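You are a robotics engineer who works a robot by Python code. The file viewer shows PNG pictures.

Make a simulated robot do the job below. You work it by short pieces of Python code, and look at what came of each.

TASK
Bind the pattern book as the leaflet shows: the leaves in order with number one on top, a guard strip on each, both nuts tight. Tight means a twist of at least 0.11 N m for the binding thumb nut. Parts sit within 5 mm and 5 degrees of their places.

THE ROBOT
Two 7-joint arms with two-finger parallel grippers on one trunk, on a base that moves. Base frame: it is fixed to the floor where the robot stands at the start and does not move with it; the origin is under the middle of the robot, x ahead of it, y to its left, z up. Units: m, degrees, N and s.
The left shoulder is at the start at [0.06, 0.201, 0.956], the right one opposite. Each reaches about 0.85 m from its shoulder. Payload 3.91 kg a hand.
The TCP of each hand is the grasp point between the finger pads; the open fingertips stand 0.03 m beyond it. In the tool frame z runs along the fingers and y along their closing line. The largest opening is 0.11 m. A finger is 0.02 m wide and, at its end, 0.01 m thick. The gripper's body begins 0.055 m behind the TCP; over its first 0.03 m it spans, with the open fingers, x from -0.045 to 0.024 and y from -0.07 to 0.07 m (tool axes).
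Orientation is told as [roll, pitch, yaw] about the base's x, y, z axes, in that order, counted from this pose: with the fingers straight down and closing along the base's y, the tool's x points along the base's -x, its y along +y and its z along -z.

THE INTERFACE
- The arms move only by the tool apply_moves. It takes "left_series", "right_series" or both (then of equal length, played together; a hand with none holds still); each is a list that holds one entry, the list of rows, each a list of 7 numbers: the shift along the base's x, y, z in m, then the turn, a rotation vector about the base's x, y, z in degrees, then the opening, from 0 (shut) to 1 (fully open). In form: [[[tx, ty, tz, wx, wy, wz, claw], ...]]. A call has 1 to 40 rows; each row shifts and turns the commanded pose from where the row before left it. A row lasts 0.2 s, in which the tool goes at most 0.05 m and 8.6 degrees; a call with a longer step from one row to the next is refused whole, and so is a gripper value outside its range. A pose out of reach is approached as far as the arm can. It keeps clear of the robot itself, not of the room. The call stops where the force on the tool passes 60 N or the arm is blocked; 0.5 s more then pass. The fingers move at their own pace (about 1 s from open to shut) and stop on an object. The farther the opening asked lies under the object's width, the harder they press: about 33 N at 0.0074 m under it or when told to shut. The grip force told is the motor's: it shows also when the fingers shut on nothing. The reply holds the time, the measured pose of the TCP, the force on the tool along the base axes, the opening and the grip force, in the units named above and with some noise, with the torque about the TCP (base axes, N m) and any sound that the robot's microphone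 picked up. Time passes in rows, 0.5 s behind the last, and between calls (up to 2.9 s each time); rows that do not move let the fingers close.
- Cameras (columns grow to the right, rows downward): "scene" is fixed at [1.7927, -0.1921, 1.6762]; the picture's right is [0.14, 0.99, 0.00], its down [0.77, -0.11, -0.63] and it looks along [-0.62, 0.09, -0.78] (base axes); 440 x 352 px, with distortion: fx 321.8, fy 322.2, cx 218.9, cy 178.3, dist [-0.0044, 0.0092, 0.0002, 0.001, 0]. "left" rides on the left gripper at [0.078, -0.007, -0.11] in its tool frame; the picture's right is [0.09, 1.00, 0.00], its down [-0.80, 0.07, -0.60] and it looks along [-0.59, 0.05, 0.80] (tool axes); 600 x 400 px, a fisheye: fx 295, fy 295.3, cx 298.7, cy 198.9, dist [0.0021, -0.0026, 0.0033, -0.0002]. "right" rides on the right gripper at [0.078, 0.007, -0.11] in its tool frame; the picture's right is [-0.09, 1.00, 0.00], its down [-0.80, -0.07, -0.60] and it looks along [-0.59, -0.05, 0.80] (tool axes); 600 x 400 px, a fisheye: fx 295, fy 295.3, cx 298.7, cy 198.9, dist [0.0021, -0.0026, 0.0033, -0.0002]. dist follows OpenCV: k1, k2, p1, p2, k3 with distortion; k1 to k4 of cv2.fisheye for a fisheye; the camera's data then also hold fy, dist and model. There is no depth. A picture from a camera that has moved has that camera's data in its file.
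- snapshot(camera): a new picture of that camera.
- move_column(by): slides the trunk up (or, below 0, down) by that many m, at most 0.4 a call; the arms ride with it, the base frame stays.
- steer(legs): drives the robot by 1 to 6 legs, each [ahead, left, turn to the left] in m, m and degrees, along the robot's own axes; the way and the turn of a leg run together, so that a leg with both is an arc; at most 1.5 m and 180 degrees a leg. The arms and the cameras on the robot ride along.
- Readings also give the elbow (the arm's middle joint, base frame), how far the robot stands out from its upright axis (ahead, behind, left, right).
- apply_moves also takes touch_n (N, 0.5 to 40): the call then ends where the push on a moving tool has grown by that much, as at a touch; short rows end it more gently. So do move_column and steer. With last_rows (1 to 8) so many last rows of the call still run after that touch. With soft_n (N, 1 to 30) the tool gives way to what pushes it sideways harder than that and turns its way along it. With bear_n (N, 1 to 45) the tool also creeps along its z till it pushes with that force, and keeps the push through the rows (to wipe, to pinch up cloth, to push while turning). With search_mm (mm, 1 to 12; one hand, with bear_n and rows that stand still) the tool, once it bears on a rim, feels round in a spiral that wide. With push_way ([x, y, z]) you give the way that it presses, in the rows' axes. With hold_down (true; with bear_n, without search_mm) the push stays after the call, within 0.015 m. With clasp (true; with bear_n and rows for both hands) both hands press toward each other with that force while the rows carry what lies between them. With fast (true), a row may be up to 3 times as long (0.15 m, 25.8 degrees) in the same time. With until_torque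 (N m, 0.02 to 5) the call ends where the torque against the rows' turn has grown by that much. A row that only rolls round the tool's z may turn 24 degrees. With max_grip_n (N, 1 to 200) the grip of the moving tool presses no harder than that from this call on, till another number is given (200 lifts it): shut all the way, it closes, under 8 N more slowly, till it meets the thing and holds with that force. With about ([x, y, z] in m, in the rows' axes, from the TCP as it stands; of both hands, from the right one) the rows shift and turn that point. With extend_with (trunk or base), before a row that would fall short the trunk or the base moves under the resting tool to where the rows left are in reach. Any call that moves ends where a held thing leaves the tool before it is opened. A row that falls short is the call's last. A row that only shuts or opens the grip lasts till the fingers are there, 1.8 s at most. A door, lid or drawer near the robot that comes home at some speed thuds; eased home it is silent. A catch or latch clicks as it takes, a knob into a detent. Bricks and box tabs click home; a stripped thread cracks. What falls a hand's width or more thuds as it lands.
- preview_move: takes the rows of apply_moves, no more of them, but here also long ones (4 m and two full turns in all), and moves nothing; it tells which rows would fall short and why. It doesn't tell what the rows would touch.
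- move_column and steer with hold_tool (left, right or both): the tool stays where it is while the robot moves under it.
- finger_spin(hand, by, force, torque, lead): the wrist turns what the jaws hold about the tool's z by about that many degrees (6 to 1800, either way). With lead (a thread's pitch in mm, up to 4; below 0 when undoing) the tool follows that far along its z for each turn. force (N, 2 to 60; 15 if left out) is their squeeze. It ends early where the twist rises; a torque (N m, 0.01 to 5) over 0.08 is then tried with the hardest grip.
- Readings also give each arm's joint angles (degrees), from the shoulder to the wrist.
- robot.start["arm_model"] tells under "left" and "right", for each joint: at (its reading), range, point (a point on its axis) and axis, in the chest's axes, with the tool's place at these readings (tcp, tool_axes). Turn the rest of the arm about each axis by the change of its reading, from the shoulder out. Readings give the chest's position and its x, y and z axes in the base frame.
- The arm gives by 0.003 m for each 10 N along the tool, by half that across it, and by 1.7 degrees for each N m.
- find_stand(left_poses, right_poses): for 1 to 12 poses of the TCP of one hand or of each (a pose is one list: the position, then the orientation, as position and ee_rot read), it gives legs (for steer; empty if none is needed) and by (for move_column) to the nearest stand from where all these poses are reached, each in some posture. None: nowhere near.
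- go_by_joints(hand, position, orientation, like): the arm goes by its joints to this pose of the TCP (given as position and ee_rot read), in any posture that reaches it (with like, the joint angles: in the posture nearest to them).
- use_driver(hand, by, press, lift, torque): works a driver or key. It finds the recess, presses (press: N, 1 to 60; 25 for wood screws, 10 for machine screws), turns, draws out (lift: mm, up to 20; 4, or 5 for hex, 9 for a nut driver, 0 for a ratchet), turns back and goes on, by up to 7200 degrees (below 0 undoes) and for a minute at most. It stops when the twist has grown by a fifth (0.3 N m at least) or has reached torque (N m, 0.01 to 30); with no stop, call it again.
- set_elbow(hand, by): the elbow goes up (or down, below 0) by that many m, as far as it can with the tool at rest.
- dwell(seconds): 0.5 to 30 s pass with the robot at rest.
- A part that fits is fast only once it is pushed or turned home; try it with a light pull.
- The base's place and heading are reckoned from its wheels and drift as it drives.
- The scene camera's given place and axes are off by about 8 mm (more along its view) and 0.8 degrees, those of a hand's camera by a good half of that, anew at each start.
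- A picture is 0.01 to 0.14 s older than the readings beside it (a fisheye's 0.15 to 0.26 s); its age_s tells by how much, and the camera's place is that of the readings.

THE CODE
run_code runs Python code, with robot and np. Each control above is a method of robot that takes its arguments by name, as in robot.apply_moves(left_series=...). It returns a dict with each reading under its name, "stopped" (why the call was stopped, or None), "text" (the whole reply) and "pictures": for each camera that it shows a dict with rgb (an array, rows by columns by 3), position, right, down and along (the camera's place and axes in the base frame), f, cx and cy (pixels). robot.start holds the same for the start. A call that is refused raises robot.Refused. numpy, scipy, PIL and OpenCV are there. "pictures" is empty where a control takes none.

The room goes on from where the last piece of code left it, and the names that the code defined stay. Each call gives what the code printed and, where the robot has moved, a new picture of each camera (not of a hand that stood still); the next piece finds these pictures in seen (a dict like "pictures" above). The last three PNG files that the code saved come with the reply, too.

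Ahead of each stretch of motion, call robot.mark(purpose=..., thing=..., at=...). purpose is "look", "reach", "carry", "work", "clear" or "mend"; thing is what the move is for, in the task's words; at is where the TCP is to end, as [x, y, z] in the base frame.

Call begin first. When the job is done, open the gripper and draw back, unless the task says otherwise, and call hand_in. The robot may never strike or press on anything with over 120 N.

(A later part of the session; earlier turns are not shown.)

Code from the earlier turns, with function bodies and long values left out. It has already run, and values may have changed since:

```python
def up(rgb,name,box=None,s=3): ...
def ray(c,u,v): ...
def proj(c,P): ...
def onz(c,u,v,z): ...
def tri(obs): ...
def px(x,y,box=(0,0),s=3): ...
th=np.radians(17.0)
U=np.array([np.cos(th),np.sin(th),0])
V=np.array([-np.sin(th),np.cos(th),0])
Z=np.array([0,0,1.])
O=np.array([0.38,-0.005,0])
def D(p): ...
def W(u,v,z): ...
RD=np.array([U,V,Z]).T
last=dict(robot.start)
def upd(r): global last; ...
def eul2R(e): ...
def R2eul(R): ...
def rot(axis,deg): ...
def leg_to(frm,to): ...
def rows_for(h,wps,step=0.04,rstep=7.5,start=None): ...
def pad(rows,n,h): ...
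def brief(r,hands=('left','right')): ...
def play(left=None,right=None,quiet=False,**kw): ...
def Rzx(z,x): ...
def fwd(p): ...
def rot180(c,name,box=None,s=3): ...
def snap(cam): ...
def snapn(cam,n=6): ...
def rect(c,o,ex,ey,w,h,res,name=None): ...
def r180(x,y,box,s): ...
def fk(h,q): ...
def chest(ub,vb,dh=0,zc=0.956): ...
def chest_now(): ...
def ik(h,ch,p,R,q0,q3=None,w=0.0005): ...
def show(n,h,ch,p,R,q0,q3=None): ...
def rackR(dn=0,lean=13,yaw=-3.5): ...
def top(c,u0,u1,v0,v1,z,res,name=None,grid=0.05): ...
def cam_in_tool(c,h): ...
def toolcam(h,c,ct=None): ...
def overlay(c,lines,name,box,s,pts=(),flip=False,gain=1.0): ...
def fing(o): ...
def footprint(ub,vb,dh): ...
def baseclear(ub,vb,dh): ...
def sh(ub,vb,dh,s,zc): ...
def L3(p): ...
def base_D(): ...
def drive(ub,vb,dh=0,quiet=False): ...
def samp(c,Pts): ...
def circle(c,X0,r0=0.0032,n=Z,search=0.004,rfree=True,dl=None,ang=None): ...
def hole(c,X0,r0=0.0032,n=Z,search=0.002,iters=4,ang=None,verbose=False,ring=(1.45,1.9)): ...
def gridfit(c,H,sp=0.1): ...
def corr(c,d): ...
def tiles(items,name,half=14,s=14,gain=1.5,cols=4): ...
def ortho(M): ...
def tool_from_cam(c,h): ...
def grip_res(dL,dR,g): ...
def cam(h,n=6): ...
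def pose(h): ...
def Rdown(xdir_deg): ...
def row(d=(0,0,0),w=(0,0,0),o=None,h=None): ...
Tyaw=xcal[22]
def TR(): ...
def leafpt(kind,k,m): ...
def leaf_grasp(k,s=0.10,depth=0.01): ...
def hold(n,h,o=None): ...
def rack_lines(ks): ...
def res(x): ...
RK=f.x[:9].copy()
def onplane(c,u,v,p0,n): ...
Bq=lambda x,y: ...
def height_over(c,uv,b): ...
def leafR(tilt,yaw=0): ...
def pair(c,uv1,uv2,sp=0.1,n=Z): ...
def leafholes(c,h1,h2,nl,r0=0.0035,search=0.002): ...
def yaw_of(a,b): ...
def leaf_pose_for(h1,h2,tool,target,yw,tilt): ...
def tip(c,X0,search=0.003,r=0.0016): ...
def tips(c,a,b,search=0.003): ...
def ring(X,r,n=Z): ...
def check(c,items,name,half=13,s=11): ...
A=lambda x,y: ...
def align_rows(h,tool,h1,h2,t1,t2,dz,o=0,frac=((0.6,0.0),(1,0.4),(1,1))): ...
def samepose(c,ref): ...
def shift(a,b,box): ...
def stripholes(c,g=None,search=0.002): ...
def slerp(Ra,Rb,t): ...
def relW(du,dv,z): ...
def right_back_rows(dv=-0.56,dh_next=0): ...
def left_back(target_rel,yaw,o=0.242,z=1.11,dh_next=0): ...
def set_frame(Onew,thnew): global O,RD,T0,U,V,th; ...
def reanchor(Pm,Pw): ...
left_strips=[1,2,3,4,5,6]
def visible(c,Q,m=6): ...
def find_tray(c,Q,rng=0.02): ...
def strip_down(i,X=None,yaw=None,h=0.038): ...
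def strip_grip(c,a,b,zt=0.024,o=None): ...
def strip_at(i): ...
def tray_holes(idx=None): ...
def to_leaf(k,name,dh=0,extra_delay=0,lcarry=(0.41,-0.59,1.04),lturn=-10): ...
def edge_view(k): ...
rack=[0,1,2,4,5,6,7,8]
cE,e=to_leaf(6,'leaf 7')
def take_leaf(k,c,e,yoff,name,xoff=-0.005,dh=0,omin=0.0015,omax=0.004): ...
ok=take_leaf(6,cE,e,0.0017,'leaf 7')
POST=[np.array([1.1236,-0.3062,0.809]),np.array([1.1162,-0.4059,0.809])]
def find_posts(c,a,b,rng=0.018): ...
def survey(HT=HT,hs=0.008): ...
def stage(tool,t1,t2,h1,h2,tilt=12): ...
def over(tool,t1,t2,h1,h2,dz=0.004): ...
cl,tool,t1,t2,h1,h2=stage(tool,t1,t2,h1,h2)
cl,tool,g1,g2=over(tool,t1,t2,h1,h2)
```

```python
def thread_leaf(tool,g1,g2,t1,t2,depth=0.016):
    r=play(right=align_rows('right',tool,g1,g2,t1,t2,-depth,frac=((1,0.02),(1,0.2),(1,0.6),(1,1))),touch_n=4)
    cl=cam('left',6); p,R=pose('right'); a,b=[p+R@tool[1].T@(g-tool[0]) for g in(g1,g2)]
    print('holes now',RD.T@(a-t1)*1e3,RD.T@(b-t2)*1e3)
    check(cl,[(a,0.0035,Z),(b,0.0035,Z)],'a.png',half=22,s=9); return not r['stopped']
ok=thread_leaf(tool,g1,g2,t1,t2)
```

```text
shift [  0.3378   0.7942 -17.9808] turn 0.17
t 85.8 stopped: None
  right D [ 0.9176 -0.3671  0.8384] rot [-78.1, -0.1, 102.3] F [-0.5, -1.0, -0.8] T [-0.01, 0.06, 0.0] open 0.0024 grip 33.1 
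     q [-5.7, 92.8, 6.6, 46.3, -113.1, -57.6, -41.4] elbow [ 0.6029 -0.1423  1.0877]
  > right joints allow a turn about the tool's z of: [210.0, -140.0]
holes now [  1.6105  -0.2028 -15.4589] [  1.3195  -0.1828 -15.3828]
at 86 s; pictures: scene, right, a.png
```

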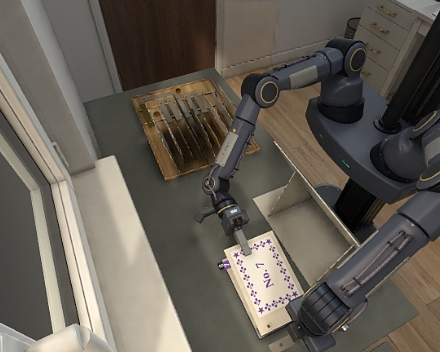

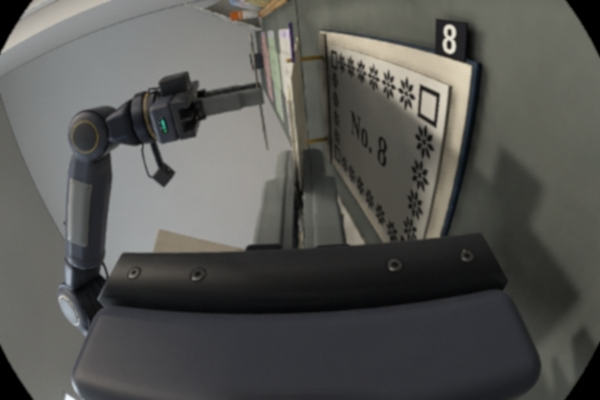

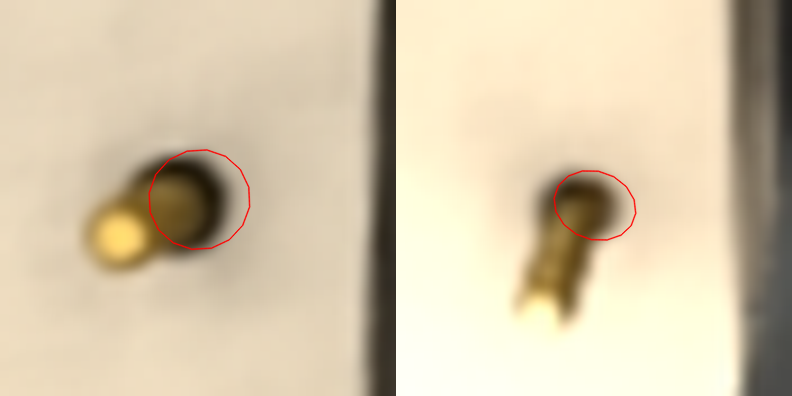

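```python
def chest(ub,vb,dh=0,zc=1.09): return W(ub,vb,zc), rot(Z,np.degrees(th)-90+dh)
qR=[5,85,18,70,-112,-56,-135]; qL=[-34,60,-11,105,-18,25,131]
for k,si,stands in[(1,4,[(0.2,0.275,0),(0.2,0.34,0),(0.15,0.34,0),(0.25,0.34,0)]),(0,5,[(0.2,0.33,0),(0.12,0.33,0),(0.15,0.34,-15)]),(2,6,[(0.2,0.29,0),(0.15,0.3,0)]),(8,2,[(0.22,0.29,20),(0.27,0.255,0),(0.25,0.275,12)]),(7,3,[(0.25,0.255,0),(0.25,0.27,8)])]:
    pg,Rg=leaf_grasp(k)
    for st in stands:
        ch=chest(*st); print('k',k,'strip',si,st,'base clear',round(baseclear(*st),3))
        show('   R','right',ch,pg,Rg,qR,20)
        show('   L','left',ch,strip_at(si)+Z*0.024,Rdown(176),qL,-8)
```

```text
k 1 strip 4 (0.2, 0.275, 0) base clear 0.03
   R err 0.0000 [  10.   83.   20.   95.  -96.  -50. -163.] elbow [-0.072 -0.114  1.107] wrist [ 0.126 -0.138  0.867]
   L err 0.0000 [-23.  70.  -8.  77. -17.  41. 120.] elbow [ 0.326 -0.076  1.241] wrist [ 0.213 -0.247  1.006]
k 1 strip 4 (0.2, 0.34, 0) base clear 0.095
   R err 0.0000 [   9.   85.   20.   82. -104.  -52. -148.] elbow [-0.059 -0.051  1.102] wrist [ 0.126 -0.139  0.867]
   L err 0.0000 [-20.  77.  -8.  58. -14.  52. 113.] elbow [ 0.324 -0.029  1.199] wrist [ 0.213 -0.247  1.006]
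k 1 strip 4 (0.15, 0.34, 0) base clear 0.095
   R err 0.0000 [   2.   88.   20.   77.  -99.  -51. -149.] elbow [-0.066 -0.056  1.098] wrist [ 0.126 -0.139  0.867]
   L err 0.0000 [-15.  73.  -8.  63. -16.  49. 109.] elbow [ 0.306 -0.031  1.211] wrist [ 0.213 -0.247  1.006]
k 1 strip 4 (0.25, 0.34, 0) base clear 0.095
   R err 0.0000 [  15.   82.   20.   84. -111.  -54. -146.] elbow [-0.05  -0.041  1.105] wrist [ 0.126 -0.139  0.867]
   L err 0.0000 [-24.  82.  -8.  51. -13.  55. 116.] elbow [ 0.342 -0.025  1.183] wrist [ 0.213 -0.247  1.006]
k 0 strip 5 (0.2, 0.33, 0) base clear 0.085
   R err 0.0000 [  10.   84.   20.   91.  -98.  -51. -159.] elbow [-0.067 -0.06   1.106] wrist [ 0.129 -0.102  0.867]
   L err 0.0000 [-18.  82.  -8.  47. -13.  58. 111.] elbow [ 0.319 -0.046  1.172] wrist [ 0.21  -0.286  1.006]
k 0 strip 5 (0.12, 0.33, 0) base clear 0.085
   R err 0.0000 [  -2.   89.   20.   84.  -88.  -49. -160.] elbow [-0.072 -0.066  1.103] wrist [ 0.129 -0.102  0.867]
   L err 0.0000 [-11.  75.  -8.  56. -15.  53. 105.] elbow [ 0.29  -0.049  1.193] wrist [ 0.21  -0.286  1.006]
k 0 strip 5 (0.15, 0.34, -15) base clear 0.068
   R err 0.0000 [ -14.   94.   20.   72. -100.  -51. -145.] elbow [-0.06  -0.002  1.095] wrist [ 0.129 -0.102  0.867]
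   L err 0.0000 [  1.  65.  -8.  68. -18.  46. 109.] elbow [ 0.3   -0.079  1.221] wrist [ 0.21  -0.286  1.006]
k 2 strip 6 (0.2, 0.29, 0) base clear 0.045
   R err 0.0000 [   9.   84.   20.   85. -103.  -52. -151.] elbow [-0.065 -0.1    1.104] wrist [ 0.124 -0.175  0.867]
   L err 0.0000 [-19.  82.  -8.  47. -13.  58. 111.] elbow [ 0.318 -0.086  1.173] wrist [ 0.207 -0.325  1.006]
k 2 strip 6 (0.15, 0.3, 0) base clear 0.055
   R err 0.0000 [   2.   88.   20.   78.  -98.  -51. -150.] elbow [-0.069 -0.096  1.099] wrist [ 0.124 -0.175  0.867]
   L err 0.0000 [-14.  79.  -8.  49. -14.  57. 106.] elbow [ 0.298 -0.081  1.177] wrist [ 0.207 -0.325  1.006]
k 8 strip 2 (0.22, 0.29, 20) base clear 0.012
   R err 0.0000 [  28.   86.   20.   43. -122.  -68. -117.] elbow [ 0.007 -0.167  1.057] wrist [ 0.109 -0.393  0.867]
   L err 0.0000 [-45.  79.  -8.  72. -10.  43. 116.] elbow [0.326 0.015 1.233] wrist [ 0.218 -0.169  1.006]
k 8 strip 2 (0.27, 0.255, 0) base clear 0.01
   R err 0.0000 [   9.   99.   20.   27. -128.  -74. -108.] elbow [ 0.039 -0.134  1.027] wrist [ 0.109 -0.393  0.867]
   L err 0.0000 [-36.  68.  -8.  92. -18.  32. 134.] elbow [ 0.342 -0.059  1.27 ] wrist [ 0.218 -0.169  1.006]
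k 8 strip 2 (0.25, 0.275, 12) base clear 0.007
   R err 0.0000 [  21.   90.   20.   39. -125.  -70. -114.] elbow [ 0.018 -0.156  1.049] wrist [ 0.109 -0.393  0.867]
   L err 0.0000 [-42.  75.  -8.  80. -12.  39. 124.] elbow [ 0.338 -0.013  1.248] wrist [ 0.218 -0.169  1.006]
k 7 strip 3 (0.25, 0.255, 0) base clear 0.01
   R err 0.0000 [  10.   92.   20.   45. -124.  -66. -118.] elbow [-0.001 -0.136  1.058] wrist [ 0.111 -0.356  0.867]
   L err 0.0000 [-31.  69.  -8.  86. -18.  36. 129.] elbow [ 0.339 -0.074  1.259] wrist [ 0.215 -0.208  1.006]
k 7 strip 3 (0.25, 0.27, 8) base clear 0.009
   R err 0.0000 [  19.   87.   20.   51. -123.  -65. -121.] elbow [-0.004 -0.147  1.068] wrist [ 0.111 -0.356  0.867]
   L err 0.0000 [-37.  75.  -8.  75. -13.  42. 123.] elbow [ 0.34  -0.041  1.238] wrist [ 0.215 -0.208  1.006]
at 86 s; pictures: none, as the robot has not moved
```

```python
def for_stand(st,pD,RDk):
    """pose to take now so that the tool is at pD (desk frame), RDk (base-frame rotation) once the base stands at st"""
    b=base_D(); Rz=rot(Z,b[2]-st[2])
    return W(b[0],b[1],0)+Rz@(W(*pD)-W(st[0],st[1],0)),Rz@RDk
def release_leaf(stack,yw,name,st,knext,uwait=0.03):
    tool=pose('right'); p,R=tool; eu=rot(Z,yw)@U
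    o=min(0.088,2*((p[2]-0.002-stack-0.005)/0.98-0.018))/0.11; print('opening',o*0.11)
    pg,Rg=leaf_grasp(knext); pw,Rw=for_stand(st,(uwait,D(pg)[1]+0.012,1.04),Rg)
    robot.mark(purpose='clear',thing=name,at=L3(pw))
    rr=[row(o=0.25),row(o=0.5*min(1,o/0.8)+0.03),row(o=o)]+hold(2,'right',o)
    p0=p-eu*0.055; p1=p0+0.12*(pw-p0); p1[2]=0.99
    rr+=rows_for('right',[(p0,R,o,3),(p0+Z*0.035-eu*0.004,R,o,1),(p1,slerp(R,Rw,0.3),0.146,3),(pw,Rw,0.146,8)],start=tool)
    t=robot.preview_move(right_series=[rr])['text']; assert t.startswith('every row'),t
    play(right=rr)
def strip_survey(t1,t2):
    c=cam('left',8); a,b,q=tips(c,t1,t2,0.003); print('tips moved',RD.T@(a-t1)*1e3,RD.T@(b-t2)*1e3,q[2:])
    s1,s2,q=stripholes(c); print('strip holes',s1,s2,q); p,R=c['tool']
    check(c,[(a,0.0016,Z),(b,0.0016,Z),(p+R@s1,0.0035,Z),(p+R@s2,0.0035,Z)],'a.png',s=9)
    up(c['rgb'],'b.png',(0,0,400,260),2.5)
    return c,a,b,s1,s2
STACK=0.7687
stn=(0.2,0.34,0)
release_leaf(STACK,yaw_of(t1,t2),'leaf 7',stn,1)
cs,t1,t2,s1,s2=strip_survey(t1,t2)
```

```text
opening 0.088
t 91.7 stopped: None
  right D [ 0.5906 -0.2258  1.0416] rot [-88.7, 75.5, 100.4] F [-0.3, 0.0, -0.4] T [-0.02, -0.01, -0.03] open 0.0162 grip 0.0 
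     q [33.8, 43.9, 13.3, 94.7, -124.4, -81.5, -124.4] elbow [0.3652 0.0066 1.2764]
  > right joints allow a turn about the tool's z of: [300.0, -70.0]
tips moved [ 0.3937  0.0487 -0.3872] [ 0.1774  0.0635 -0.3872] (np.float64(11.5), np.float64(14.3))
strip holes [ 0.0497 -0.0002  0.0233] [-0.0503  0.      0.0233] (np.float64(3.97), np.float64(3.8), 0.04, 0.03)
at 92 s; pictures: scene, right, a.png, b.png
```

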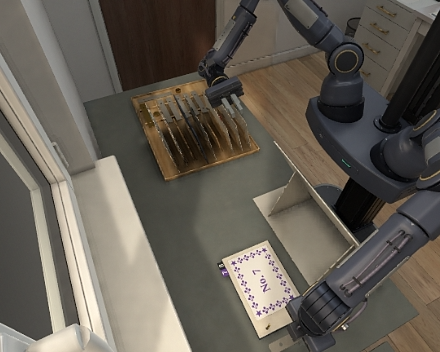

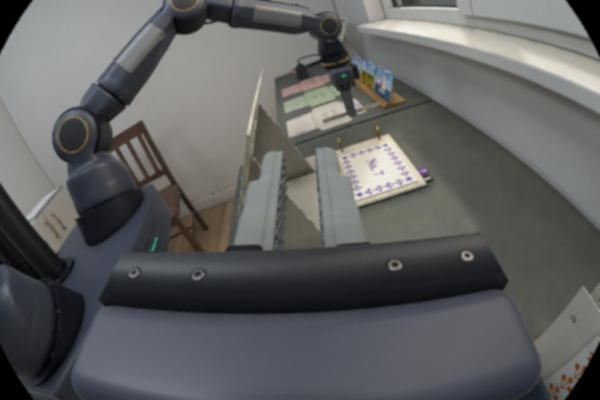

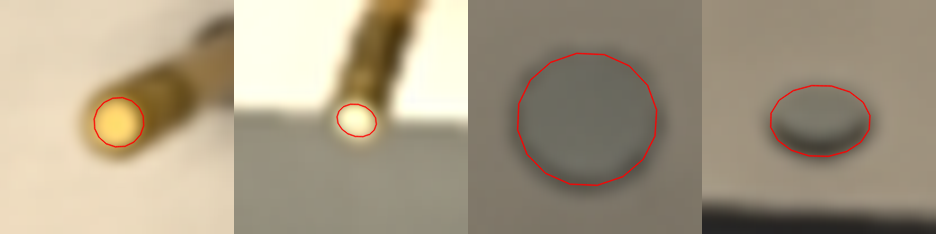

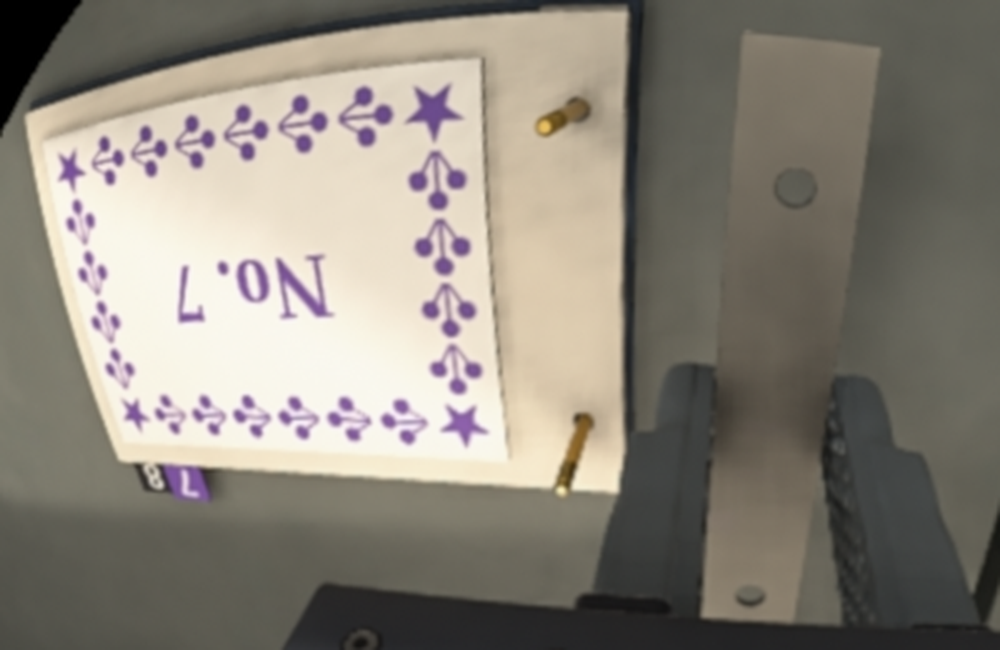

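```python
def strip_over(c,t1,t2,s1,s2,dz=0.005,bias=(-0.0007,0,0)):
    p,R=c['tool']; robot.mark(purpose='carry',thing='guard strip onto the posts',at=L3((t1+t2)/2-Z*0.005))
    bi=RD@np.array(bias)
    play(left=align_rows('left',c['tool'],p+R@s1,p+R@s2,t1+bi,t2+bi,dz,frac=((0.4,0.25),(0.8,0.55),(0.97,0.85),(1,1))),quiet=True)
    c=cam('left',8); p,R=c['tool']; S1,S2=p+R@s1,p+R@s2; print('over',RD.T@(S1-t1)*1e3,RD.T@(S2-t2)*1e3)
    check(c,[(t1,0.0025,Z),(S1,0.0035,Z),(S2,0.0035,Z)],'a.png',s=11); return c,S1,S2
cs2,S1,S2=strip_over(cs,t1,t2,s1,s2)
```

```text
shift [-54.1433   8.273  -26.9137] turn -0.12
over [ 0.2999 -1.49    5.7391] [ 0.561  -1.507   6.1569]
at 94 s; pictures: scene, left, a.png
```

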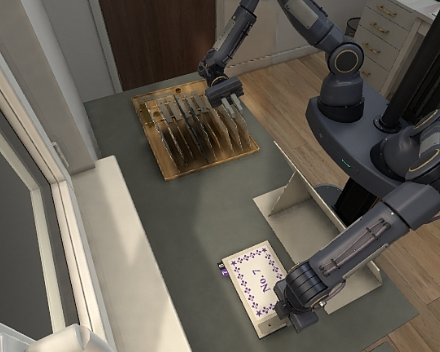

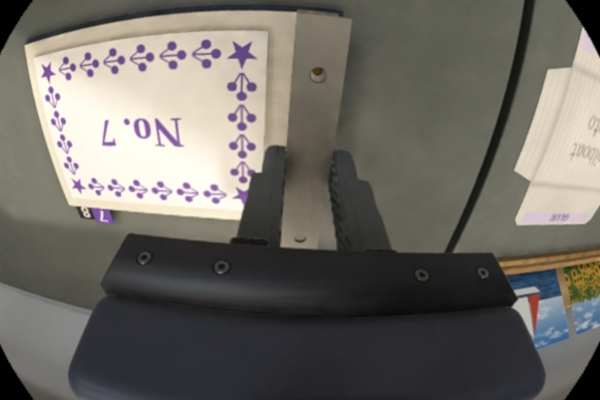

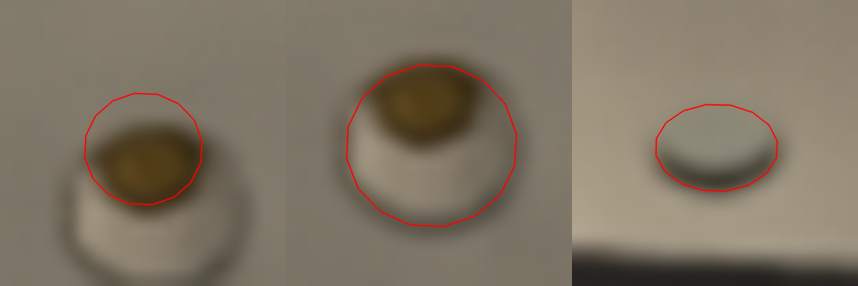

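```python
def strip_slide(c,S1,S2,t1,t2,ztop,vgain=0.45,touch=7):
    p,R=c['tool']; e=RD.T@((t1+t2)/2-(S1+S2)/2); dy=yaw_of(t1,t2)-yaw_of(S1,S2); dz=ztop-(S1[2]+S2[2])/2
    rows=[row((e[0],e[1]*vgain,-0.001),(0,0,dy),0),row((0,0,-0.003),o=0),row((0,0,-0.004),o=0)]+[row((0,-0.0003,(dz+0.008)/3),o=0)]*3
    r=play(left=rows,touch_n=touch)
    c2=cam('left',6); p2,R2=c2['tool']; a,b=[p2+R2@R.T@(S-p) for S in(S1,S2)]; print('now',RD.T@(a-t1)*1e3,RD.T@(b-t2)*1e3)
    up(c2['rgb'],'a.png',(230,0,390,260),3); return not r['stopped']
STACK+=0.0011
ok=strip_slide(cs2,S1,S2,t1,t2,STACK+0.0105)
```

```text
t 95.7 stopped: None
  left D [ 1.1266 -0.3604  0.8051] rot [0.0, -0.2, -77.8] F [-0.3, 0.3, 0.9] T [-0.03, 0.0, 0.03] open 0.0231 grip 22.9 
     q [20.2, 62.1, 1.1, 62.4, -25.6, 51.0, -5.5] elbow [ 1.1237 -0.115   1.2044]
  > left joints allow a turn about the tool's z of: [180.0, -210.0]
now [  0.5782  -0.9301 -28.3334] [  0.8965  -0.9504 -27.8327]
at 96 s; pictures: scene, left, a.png
```

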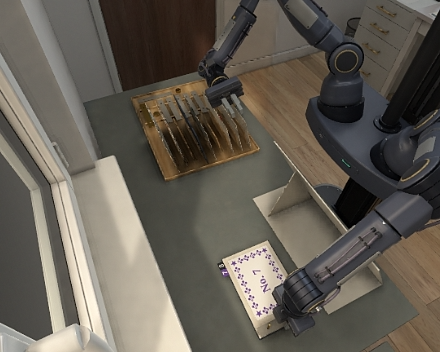

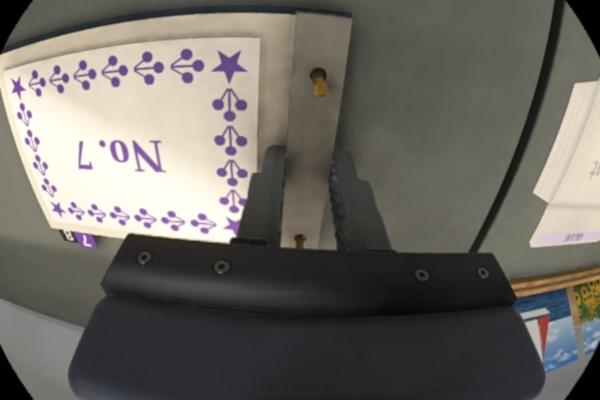

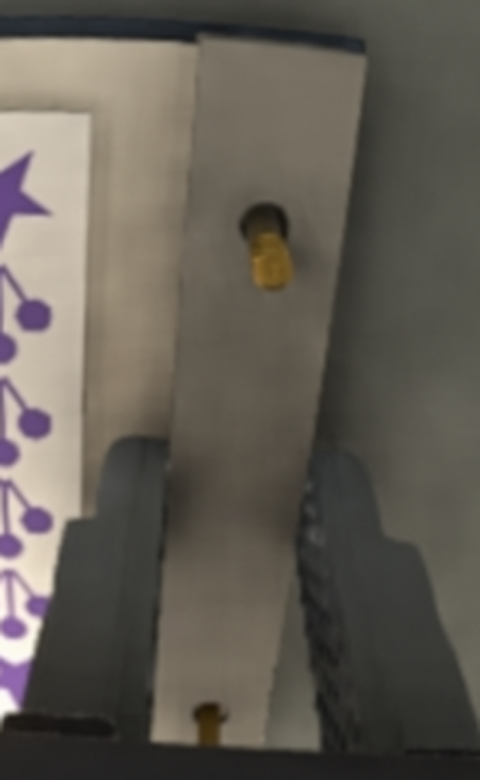

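```python
def left_return(st,X,Rg,o=0.242,orel=0.29,name='guard strip',z=1.11):
    p,R=pose('left'); pD=D(X); pw,Rw=for_stand(st,(pD[0]+0.005,pD[1],z),Rg)
    robot.mark(purpose='clear',thing=name,at=L3(pw))
    play(left=[row(o=orel)],quiet=True)
    cA=cam('left',4); up(cA['rgb'],'c.png',(130,0,390,260),2.5)
    p2=p+0.12*(pw-p); p2[2]=1.03
    p3=p+0.4*(pw-p); p3[2]=z
    lr=rows_for('left',[(p+Z*0.012,R,orel,1),(p+Z*0.05,R,orel,1),(p2,slerp(R,Rw,0.2),o,4),(p3,slerp(R,Rw,0.48),o,3),(pw,Rw,o,6)],start=(p,R))
    t=robot.preview_move(left_series=[lr])['text']; assert t.startswith('every row'),t
    play(left=lr)
def to_tray(st,what,X,Q=None):
    robot.mark(purpose='reach',thing=what,at=L3(X+Z*0.33))
    r=drive(*st,quiet=True); assert not r['stopped'],r['text']
    cT=cam('left'); Q=tray_holes() if Q is None else Q(); find_tray(cT,Q,0.03); print(base_D())
    overlay(cT,[ring(x,0.0035) for x in tray_holes()]+rack_lines(rack),'b.png',(60,0,460,250),2.5); return cT
left_return(stn,strip_at(2),Rdown(180+Tyaw)); STACK+=0.002
cT=to_tray(stn,'guard strip and leaf 6',strip_at(2))
```

```text
t 100.7 stopped: None
  left D [ 0.7802 -0.2636  1.1112] rot [0.0, 0.0, 9.3] F [1.1, 0.6, 0.1] T [-0.03, -0.01, 0.02] open 0.0269 grip 0.0 
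     q [-33.4, 40.2, -7.5, 70.7, -13.2, 79.1, 116.7] elbow [ 0.9506 -0.0058  1.3751]
  > left joints allow a turn about the tool's z of: [310.0, -100.0]
leg [-0.081 -0.587  2.875] base [0.2102 0.337  0.0254]
coarse [44.0324 -0.5    -0.0025 -0.0045]
drift [-2.4 -4.5] mm -0.66 deg; residuals [0.  0.1 0.1 0.3 0.2 0.2 0.3 0.5 0.5 0.3]
[0.2059 0.3415 0.6881]
at 104 s; pictures: scene, right, left, c.png, b.png
```

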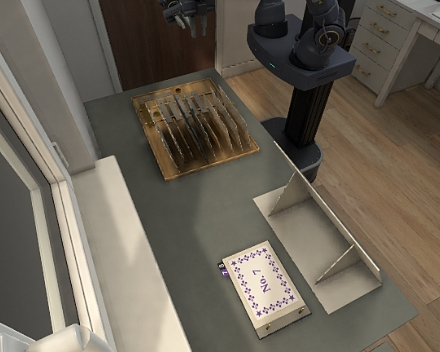

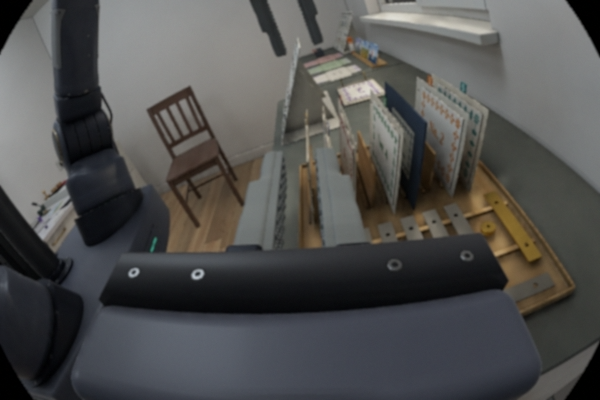

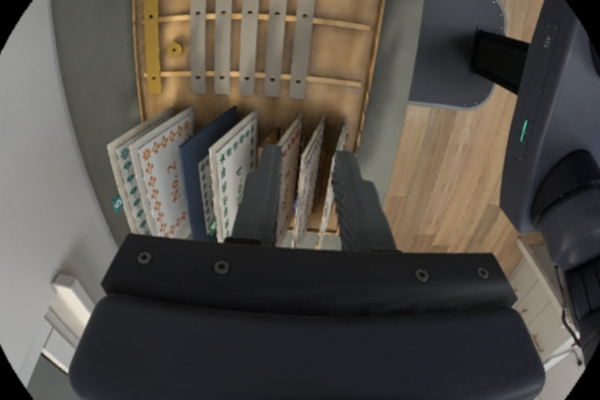

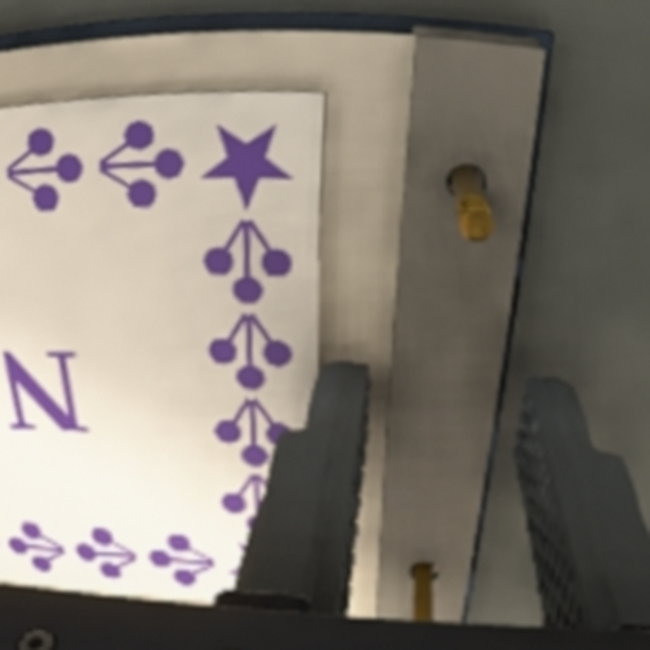

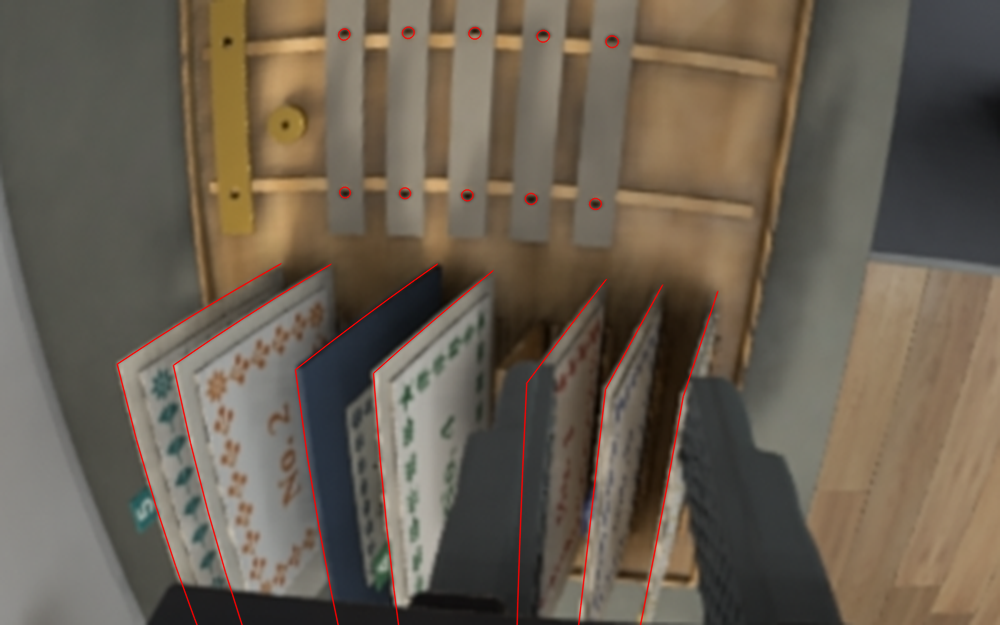

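```python
def pick_strip(i):
    c,a,b=strip_down(i,h=0.040)
    p,R=c['tool']; m=p+R@((a+b)/2); d=m-strip_at(i); print('near-view offset',RD.T@d*1e3)
    ok=strip_grip(c,a,b,0.0248)
    if ok:
        left_strips.remove(i); set_frame(O+d*[1,1,0]*0.7,th); print(stripholes(cam('left')))
    return ok
ok=pick_strip(2); print(ok)
if ok: cE,e=to_leaf(1,'leaf 6',lcarry=(0.41,-0.58,1.12))
```

```text
t 106.7 stopped: None
  left D [ 0.2145 -0.1681  0.8152] rot [0.0, -0.2, 11.4] F [-0.6, 0.6, 0.9] T [-0.03, 0.0, 0.0] open 0.0269 grip 0.0 
     q [-26.5, 68.1, -9.4, 80.5, -15.3, 40.5, 119.8] elbow [0.3263 0.0024 1.2577]
  > left joints allow a turn about the tool's z of: [320.0, -100.0]
holes in tool [0.0469 0.0007 0.0386] [-0.0531  0.001   0.0386] (np.float64(3.78), np.float64(3.35), 0.09, 0.03)
near-view offset [1.4664 1.6664 0.6735]
shift [  3.2352   0.6207 -13.762 ] turn 0.22139970339090098
t 108.7 stopped: None
  left D [ 0.2188 -0.1687  0.8021] rot [0.0, -0.2, 12.1] F [0.9, -0.4, 0.7] T [0.0, -0.03, 0.03] open 0.0232 grip 22.9 
     q [-26.0, 69.4, -9.9, 80.4, -15.3, 39.0, 120.0] elbow [ 0.3284 -0.0026  1.2498]
  > left joints allow a turn about the tool's z of: [320.0, -100.0]
(array([0.0505, 0.    , 0.0252]), array([-0.0495, -0.    ,  0.0252]), (np.float64(3.69), np.float64(3.41), 0.03, 0.03))
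True
every row is in reach
t 113.0 stopped: None
  left D [ 0.6274 -0.234   1.1186] rot [-0.2, 0.5, -75.6] F [-0.2, -0.5, 0.0] T [0.01, 0.02, -0.01] open 0.0232 grip 23.3 
     q [15.0, 41.1, 6.2, 42.8, -23.7, 92.6, -14.2] elbow [0.5548 0.0678 1.3114]
  right D [ 0.268  -0.1473  0.8696] rot [-89.2, 75.9, 102.3] F [-0.3, -0.6, -0.5] T [-0.01, 0.04, 0.01] open 0.0162 grip 0.1 
     q [18.9, 79.4, 19.3, 88.3, -111.3, -55.0, -148.2] elbow [-0.1102 -0.0383  1.1149]
  > left joints allow a turn about the tool's z of: [160.0, -200.0]
  > right joints allow a turn about the tool's z of: [320.0, -50.0]
leaf edge in tool [-0.002   0.0017  0.0519]
at 113 s; pictures: scene, right, left, a.png
```

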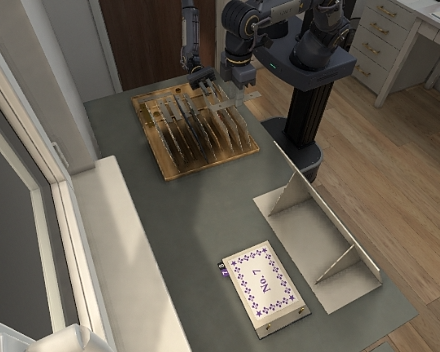

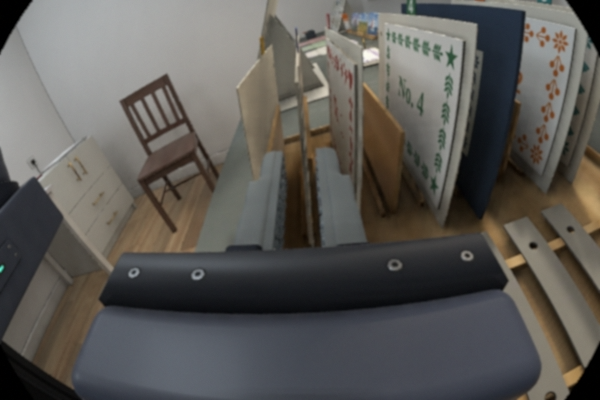

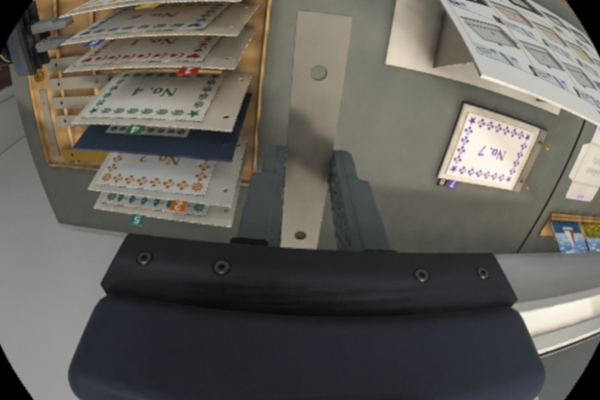

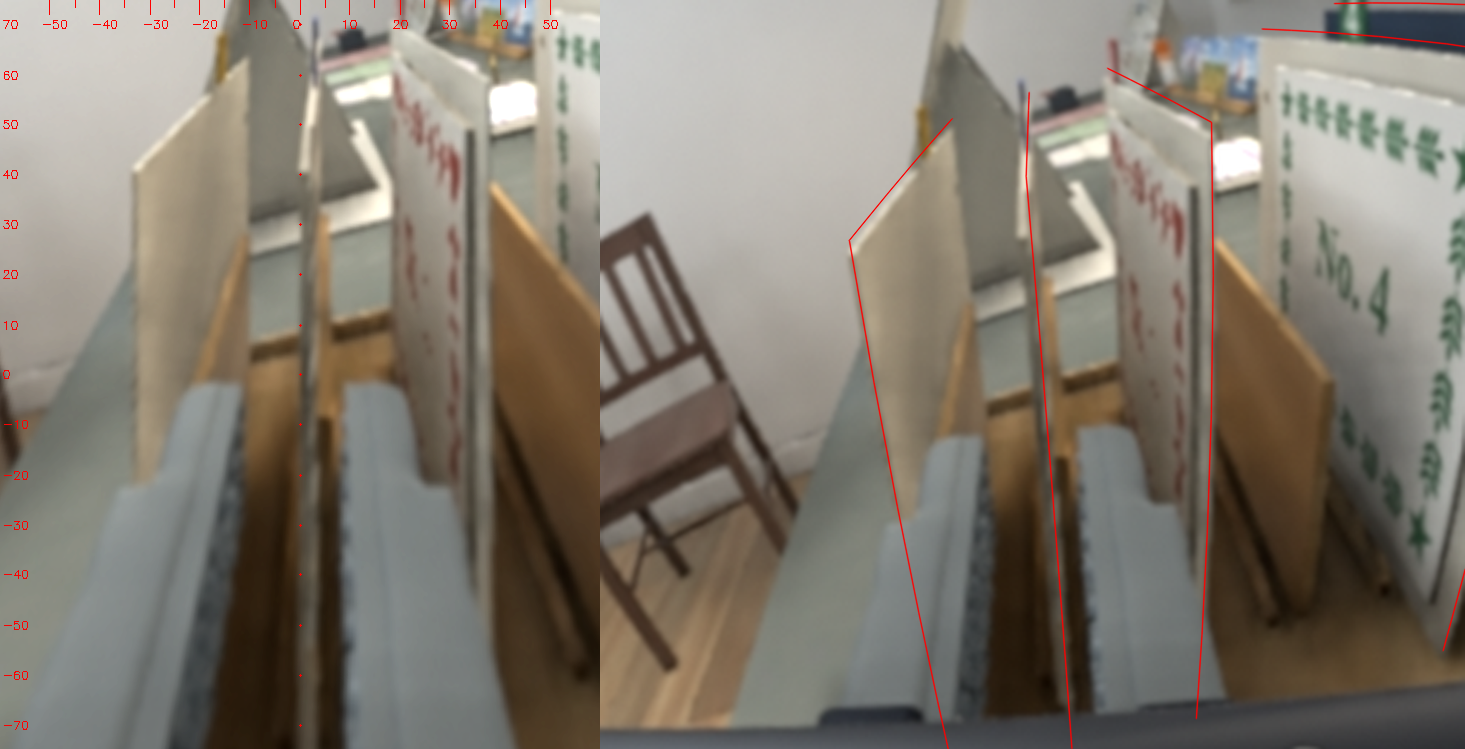

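```python
def take_leaf(k,c,e,yoff,name,xoff=-0.005,omin=0.0015,omax=0.004,zc=1.06,rel=(0.075,-0.595),back=0.04):
    p,R=c['tool']; pg,Rg=leaf_grasp(k)
    d=R@np.array([e[0]+xoff,yoff,e[2]+0.01])
    r=play(right=rows_for('right',[(p+R@np.array([e[0]+xoff,yoff,0.012]),Rg,0.146,1),(p+d,Rg,0.146,3)],start=(p,R)),quiet=True)
    F=np.linalg.norm(last['right_contact_force'])
    if r['stopped'] or F>3: brief(r,['right']); return False
    r=play(right=[row(o=0.0)],max_grip_n=200)
    if not omin<last['right_opening']<omax or np.linalg.norm(last['right_contact_force'])>8: return False
    robot.mark(purpose='carry',thing=name,at=L3(W(0.915,-0.367,0.84)))
    al=RK[4]; up_=TR()@np.array([0,-np.sin(al),np.cos(al)]); nrm=TR()@np.array([0,np.cos(al),np.sin(al)])
    p,R=pose('right'); b=base_D()
    p2=p+up_*0.195+nrm*0.004-TR()[:,0]*back
    w=[(p+up_*0.02+nrm*0.0015,R,0,1),(p2,R,0,5),(relW(*rel,zc),leafR(11,-1.7+b[2]),0,None)]
    rr=rows_for('right',w,start=(p,R),rstep=8); t=robot.preview_move(right_series=[rr])['text']; print(t)
    if not t.startswith('every row'): return False
    r=play(right=rr); rack.remove(k); return omin<last['right_opening']<omax
HT=[np.array([-0.0725,0.0,0.2135]),np.array([0.0275,0.0,0.2135])]
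POST=[np.array([1.128,-0.309,0.809]),np.array([1.121,-0.4088,0.809])]
ok=take_leaf(1,cE,e,0.0016,'leaf 6',zc=1.115); print(ok)
if ok:
    r=drive(0.785,0.255,-2,quiet=True); print(r['stopped'])
    cl,tool,t1,t2,h1,h2=survey(HT)
```

```text
t 115.0 stopped: None
  right D [ 0.3306 -0.1502  0.859 ] rot [-91.3, 75.8, 100.5] F [-0.5, 1.1, 0.3] T [0.05, -0.05, 0.05] open 0.0025 grip 32.5 
     q [13.1, 85.8, 22.2, 82.9, -107.6, -51.0, -149.7] elbow [-0.0679 -0.0558  1.0927]
  > right joints allow a turn about the tool's z of: [320.0, -50.0]
every row is in reach
t 118.7 stopped: None
  right D [ 0.2901 -0.257   1.1147] rot [-78.5, -0.1, 104.7] F [-0.3, 0.1, -1.0] T [-0.01, 0.03, 0.01] open 0.0025 grip 33.1 
     q [-6.5, 53.4, 6.1, 68.6, -117.3, -62.2, -22.8] elbow [-0.0262  0.0077  1.2904]
  > right joints allow a turn about the tool's z of: [200.0, -170.0]
True
leg [ 0.079  0.58  -2.888] base [ 0.7802  0.2572 -2.3119]
None
coarse posts 0.196 [ 1.128  -0.3045  0.809 ] [ 1.12   -0.4043  0.809 ]
tips [ 1.1267 -0.3051  0.8087] [ 1.1198 -0.4049  0.8087] (np.float64(6.0), np.float64(7.6)) -3.9303938594402417
holes [ 1.0413 -0.2918  1.073 ] [ 1.0339 -0.3915  1.073 ] (np.float64(3.58), np.float64(3.45), 0.04, 0.05) in tool [-0.0673 -0.0005  0.212 ] [ 0.0327 -0.0004  0.2119]
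at 122 s; pictures: scene, right, left, a.png
```

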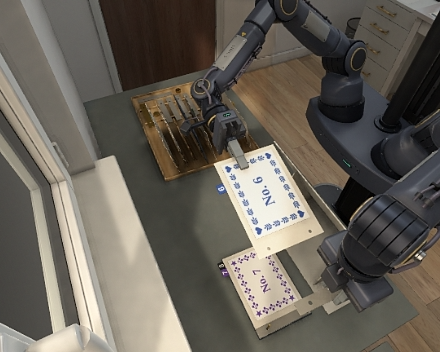

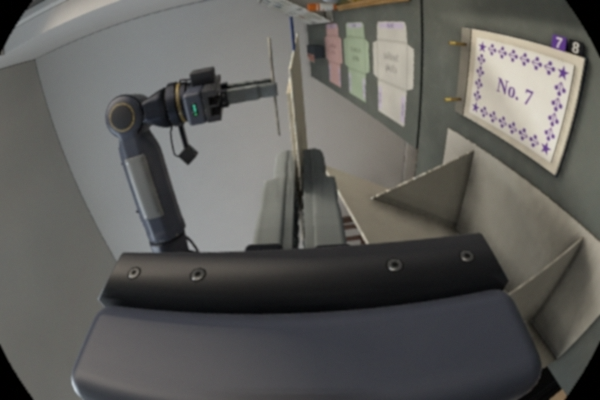

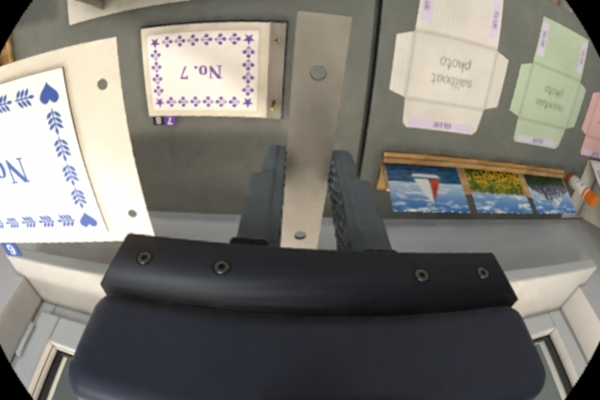

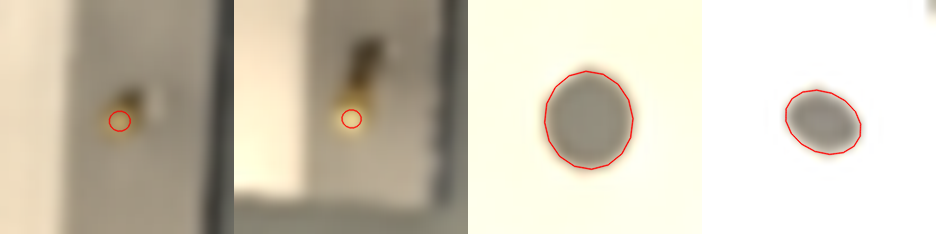

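```python
def stage(tool,t1,t2,h1,h2,tilt=12,r0=0.0035):
    yw=yaw_of(t1,t2); pm=(t1+t2)/2; pm[2]=0.809; eu=rot(Z,yw)@U; ev=rot(Z,yw)@V
    ps,Rs=leaf_pose_for(h1,h2,tool,pm-eu*0.023+Z*0.014,yw,tilt)
    pl=pm+eu*0.055-ev*0.003; pl[2]=0.865
    p,R=tool; a_,b_=R.T@(h1-p),R.T@(h2-p); p0,R0_=pose('left')
    n=int(np.ceil(max(np.linalg.norm(ps-p),np.linalg.norm(pl-p0))*0.93/0.042))
    rr=rows_for('right',[(p+(ps-p)*0.93,Rs,0,n),(ps,Rs,0,1)],start=tool); lr=rows_for('left',[(p0+(pl-p0)*0.93,Rdown(90+yw),0,n),(pl,Rdown(90+yw),0,1)])
    t=robot.preview_move(left_series=[lr],right_series=[rr])['text']; assert t.startswith('every row'),t
    play(left=lr,right=rr)
    cl=cam('left',8); tool=pose('right'); p,R=tool; nl=-R[:,1]
    a,b=find_posts(cl,t1,t2,0.006); a,b,q=tips(cl,a,b,0.002); print('tips',D(a),D(b),q[2:],yaw_of(a,b))
    h1,h2,q=leafholes(cl,p+R@a_,p+R@b_,nl,search=0.004); print('holes',D(h1),D(h2),q,'in tool',R.T@(h1-p),R.T@(h2-p))
    check(cl,[(a,0.0016,Z),(b,0.0016,Z),(h1,0.0035,nl),(h2,0.0035,nl)],'a.png',s=9)
    return cl,tool,a,b,h1,h2
cl,tool,t1,t2,h1,h2=stage(tool,t1,t2,h1,h2)
cl,tool,g1,g2=over(tool,t1,t2,h1,h2,0.005)
```

```text
t 124.7 stopped: None
  left D [ 1.1785 -0.3607  0.8686] rot [-0.1, 0.1, -78.8] F [0.0, 0.2, 0.1] T [0.01, 0.01, 0.02] open 0.0232 grip 23.0 
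     q [23.1, 58.6, 3.3, 53.1, -24.2, 62.7, -13.3] elbow [ 1.1331 -0.0855  1.2212]
  right D [ 0.8933 -0.3566  0.8645] rot [-77.8, 0.1, 101.4] F [-0.4, 0.0, -0.4] T [-0.05, 0.03, 0.01] open 0.0025 grip 33.0 
     q [-4.0, 87.1, 7.2, 51.8, -114.1, -57.5, -41.4] elbow [ 0.5784 -0.1341  1.1128]
  > left joints allow a turn about the tool's z of: [170.0, -210.0]
  > right joints allow a turn about the tool's z of: [210.0, -150.0]
coarse posts 0.371 [ 1.1277 -0.3021  0.8087] [ 1.1203 -0.4019  0.8087]
tips [ 1.1263 -0.3022  0.8101] [ 1.1194 -0.4019  0.8101] (np.float64(16.5), np.float64(14.6)) -3.9275784417005535
holes [ 1.1047 -0.3021  0.8225] [ 1.0978 -0.4019  0.8225] (np.float64(3.52), np.float64(3.49), 0.06, 0.03) in tool [-0.0693 -0.      0.2129] [0.0307 0.0002 0.213 ]
shift [21.6158 -0.0739 -7.3845] turn 0.01
over (np.float64(3.49), np.float64(3.53), 0.03, 0.04) [-1.7327  0.1485  5.1   ] [-1.4508  0.1295  5.1   ]
at 126 s; pictures: scene, right, left, a.png, b.png
```

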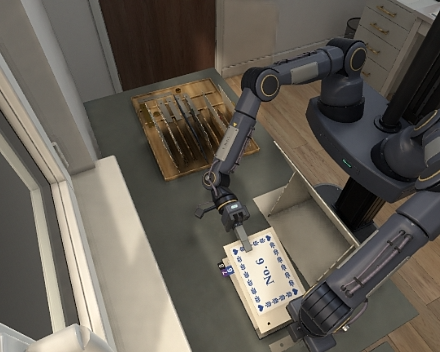

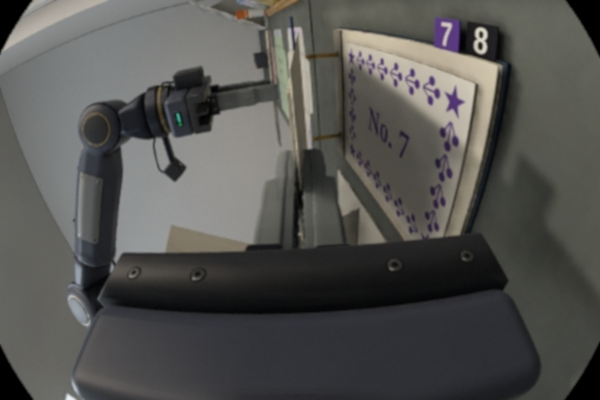

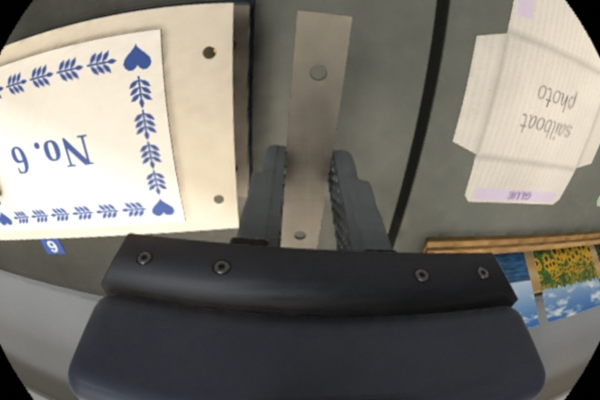

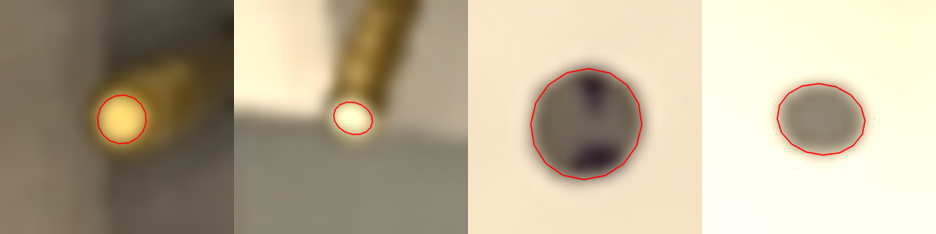

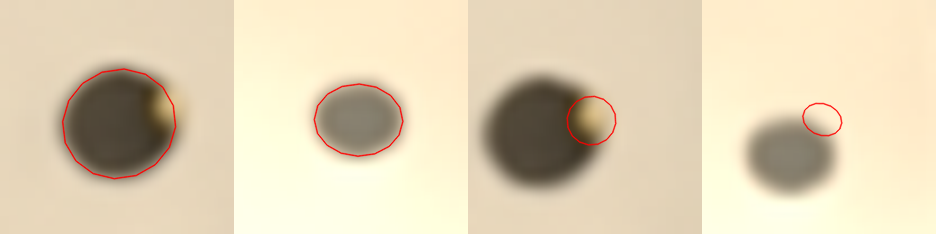

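```python
ok=thread_leaf(tool,g1,g2,t1,t2); print(ok)
```

```text
shift [  1.5775   0.4522 -21.1   ] turn -0.16
t 127.9 stopped: None
  right D [ 0.9147 -0.3558  0.8396] rot [-77.8, 0.1, 101.4] F [-0.3, -0.5, 0.3] T [-0.01, 0.01, 0.05] open 0.0025 grip 33.0 
     q [-5.6, 92.7, 6.9, 46.0, -113.4, -57.1, -41.0] elbow [ 0.6007 -0.1319  1.0873]
  > right joints allow a turn about the tool's z of: [210.0, -140.0]
holes now [  1.4276   1.4665 -13.249 ] [  1.8798   1.4365 -13.2906]
True
at 128 s; pictures: scene, right, a.png
```

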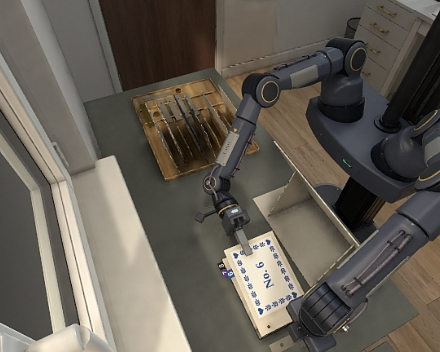

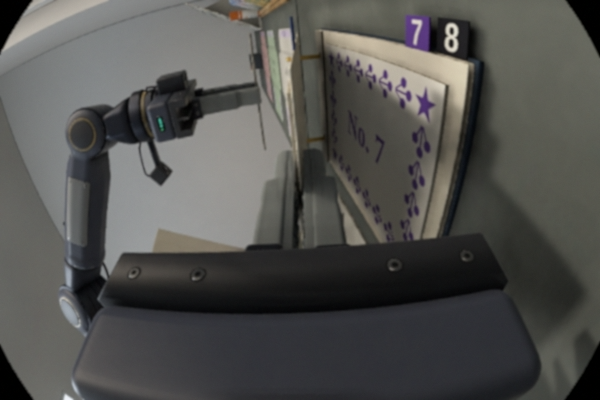

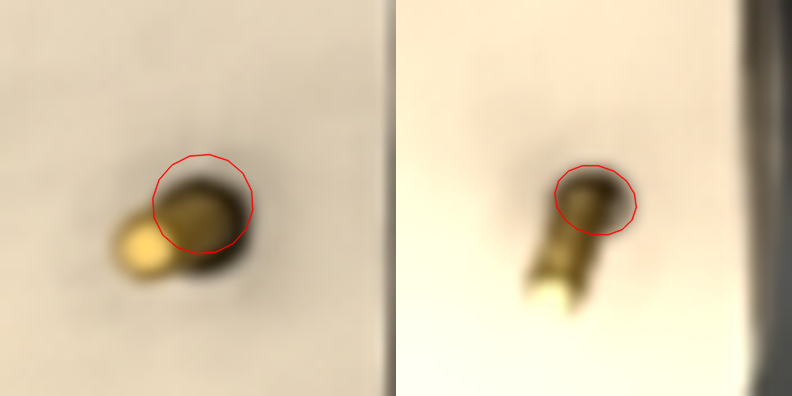

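```python
stn=(0.25,0.275,12)
release_leaf(STACK,yaw_of(t1,t2),'leaf 6',stn,8,uwait=0.14); STACK+=0.0011
cs,t1,t2,s1,s2=strip_survey(t1,t2)
def base_check(c,t1,t2):
    """height of the uppermost holes under the post tips"""
    out=[]
    for t in(t1,t2):
        zs=np.arange(0.764,0.802,0.0005); a=np.linspace(0,2*np.pi,24,endpoint=False); dirs=np.cos(a)[:,None]*U+np.sin(a)[:,None]*V
    return out
```

```text
opening 0.088
t 133.6 stopped: None
  right D [ 0.5072 -0.3638  1.038 ] rot [-89.9, 75.7, 87.7] F [0.5, -0.3, -0.2] T [0.01, 0.0, -0.02] open 0.0168 grip 0.1 
     q [32.1, 59.5, 14.1, 57.6, -121.8, -83.7, -106.7] elbow [ 0.3639 -0.0341  1.2008]
  > right joints allow a turn about the tool's z of: [280.0, -70.0]
tips moved [ 2.24    0.8404 -2.0752] [ 1.952   0.8606 -2.0752] (np.float64(11.5), np.float64(9.4))
strip holes [ 0.0507 -0.0001  0.025 ] [-0.0493 -0.0001  0.025 ] (np.float64(3.99), np.float64(3.7), 0.04, 0.03)
at 134 s; pictures: scene, right, a.png, b.png
```

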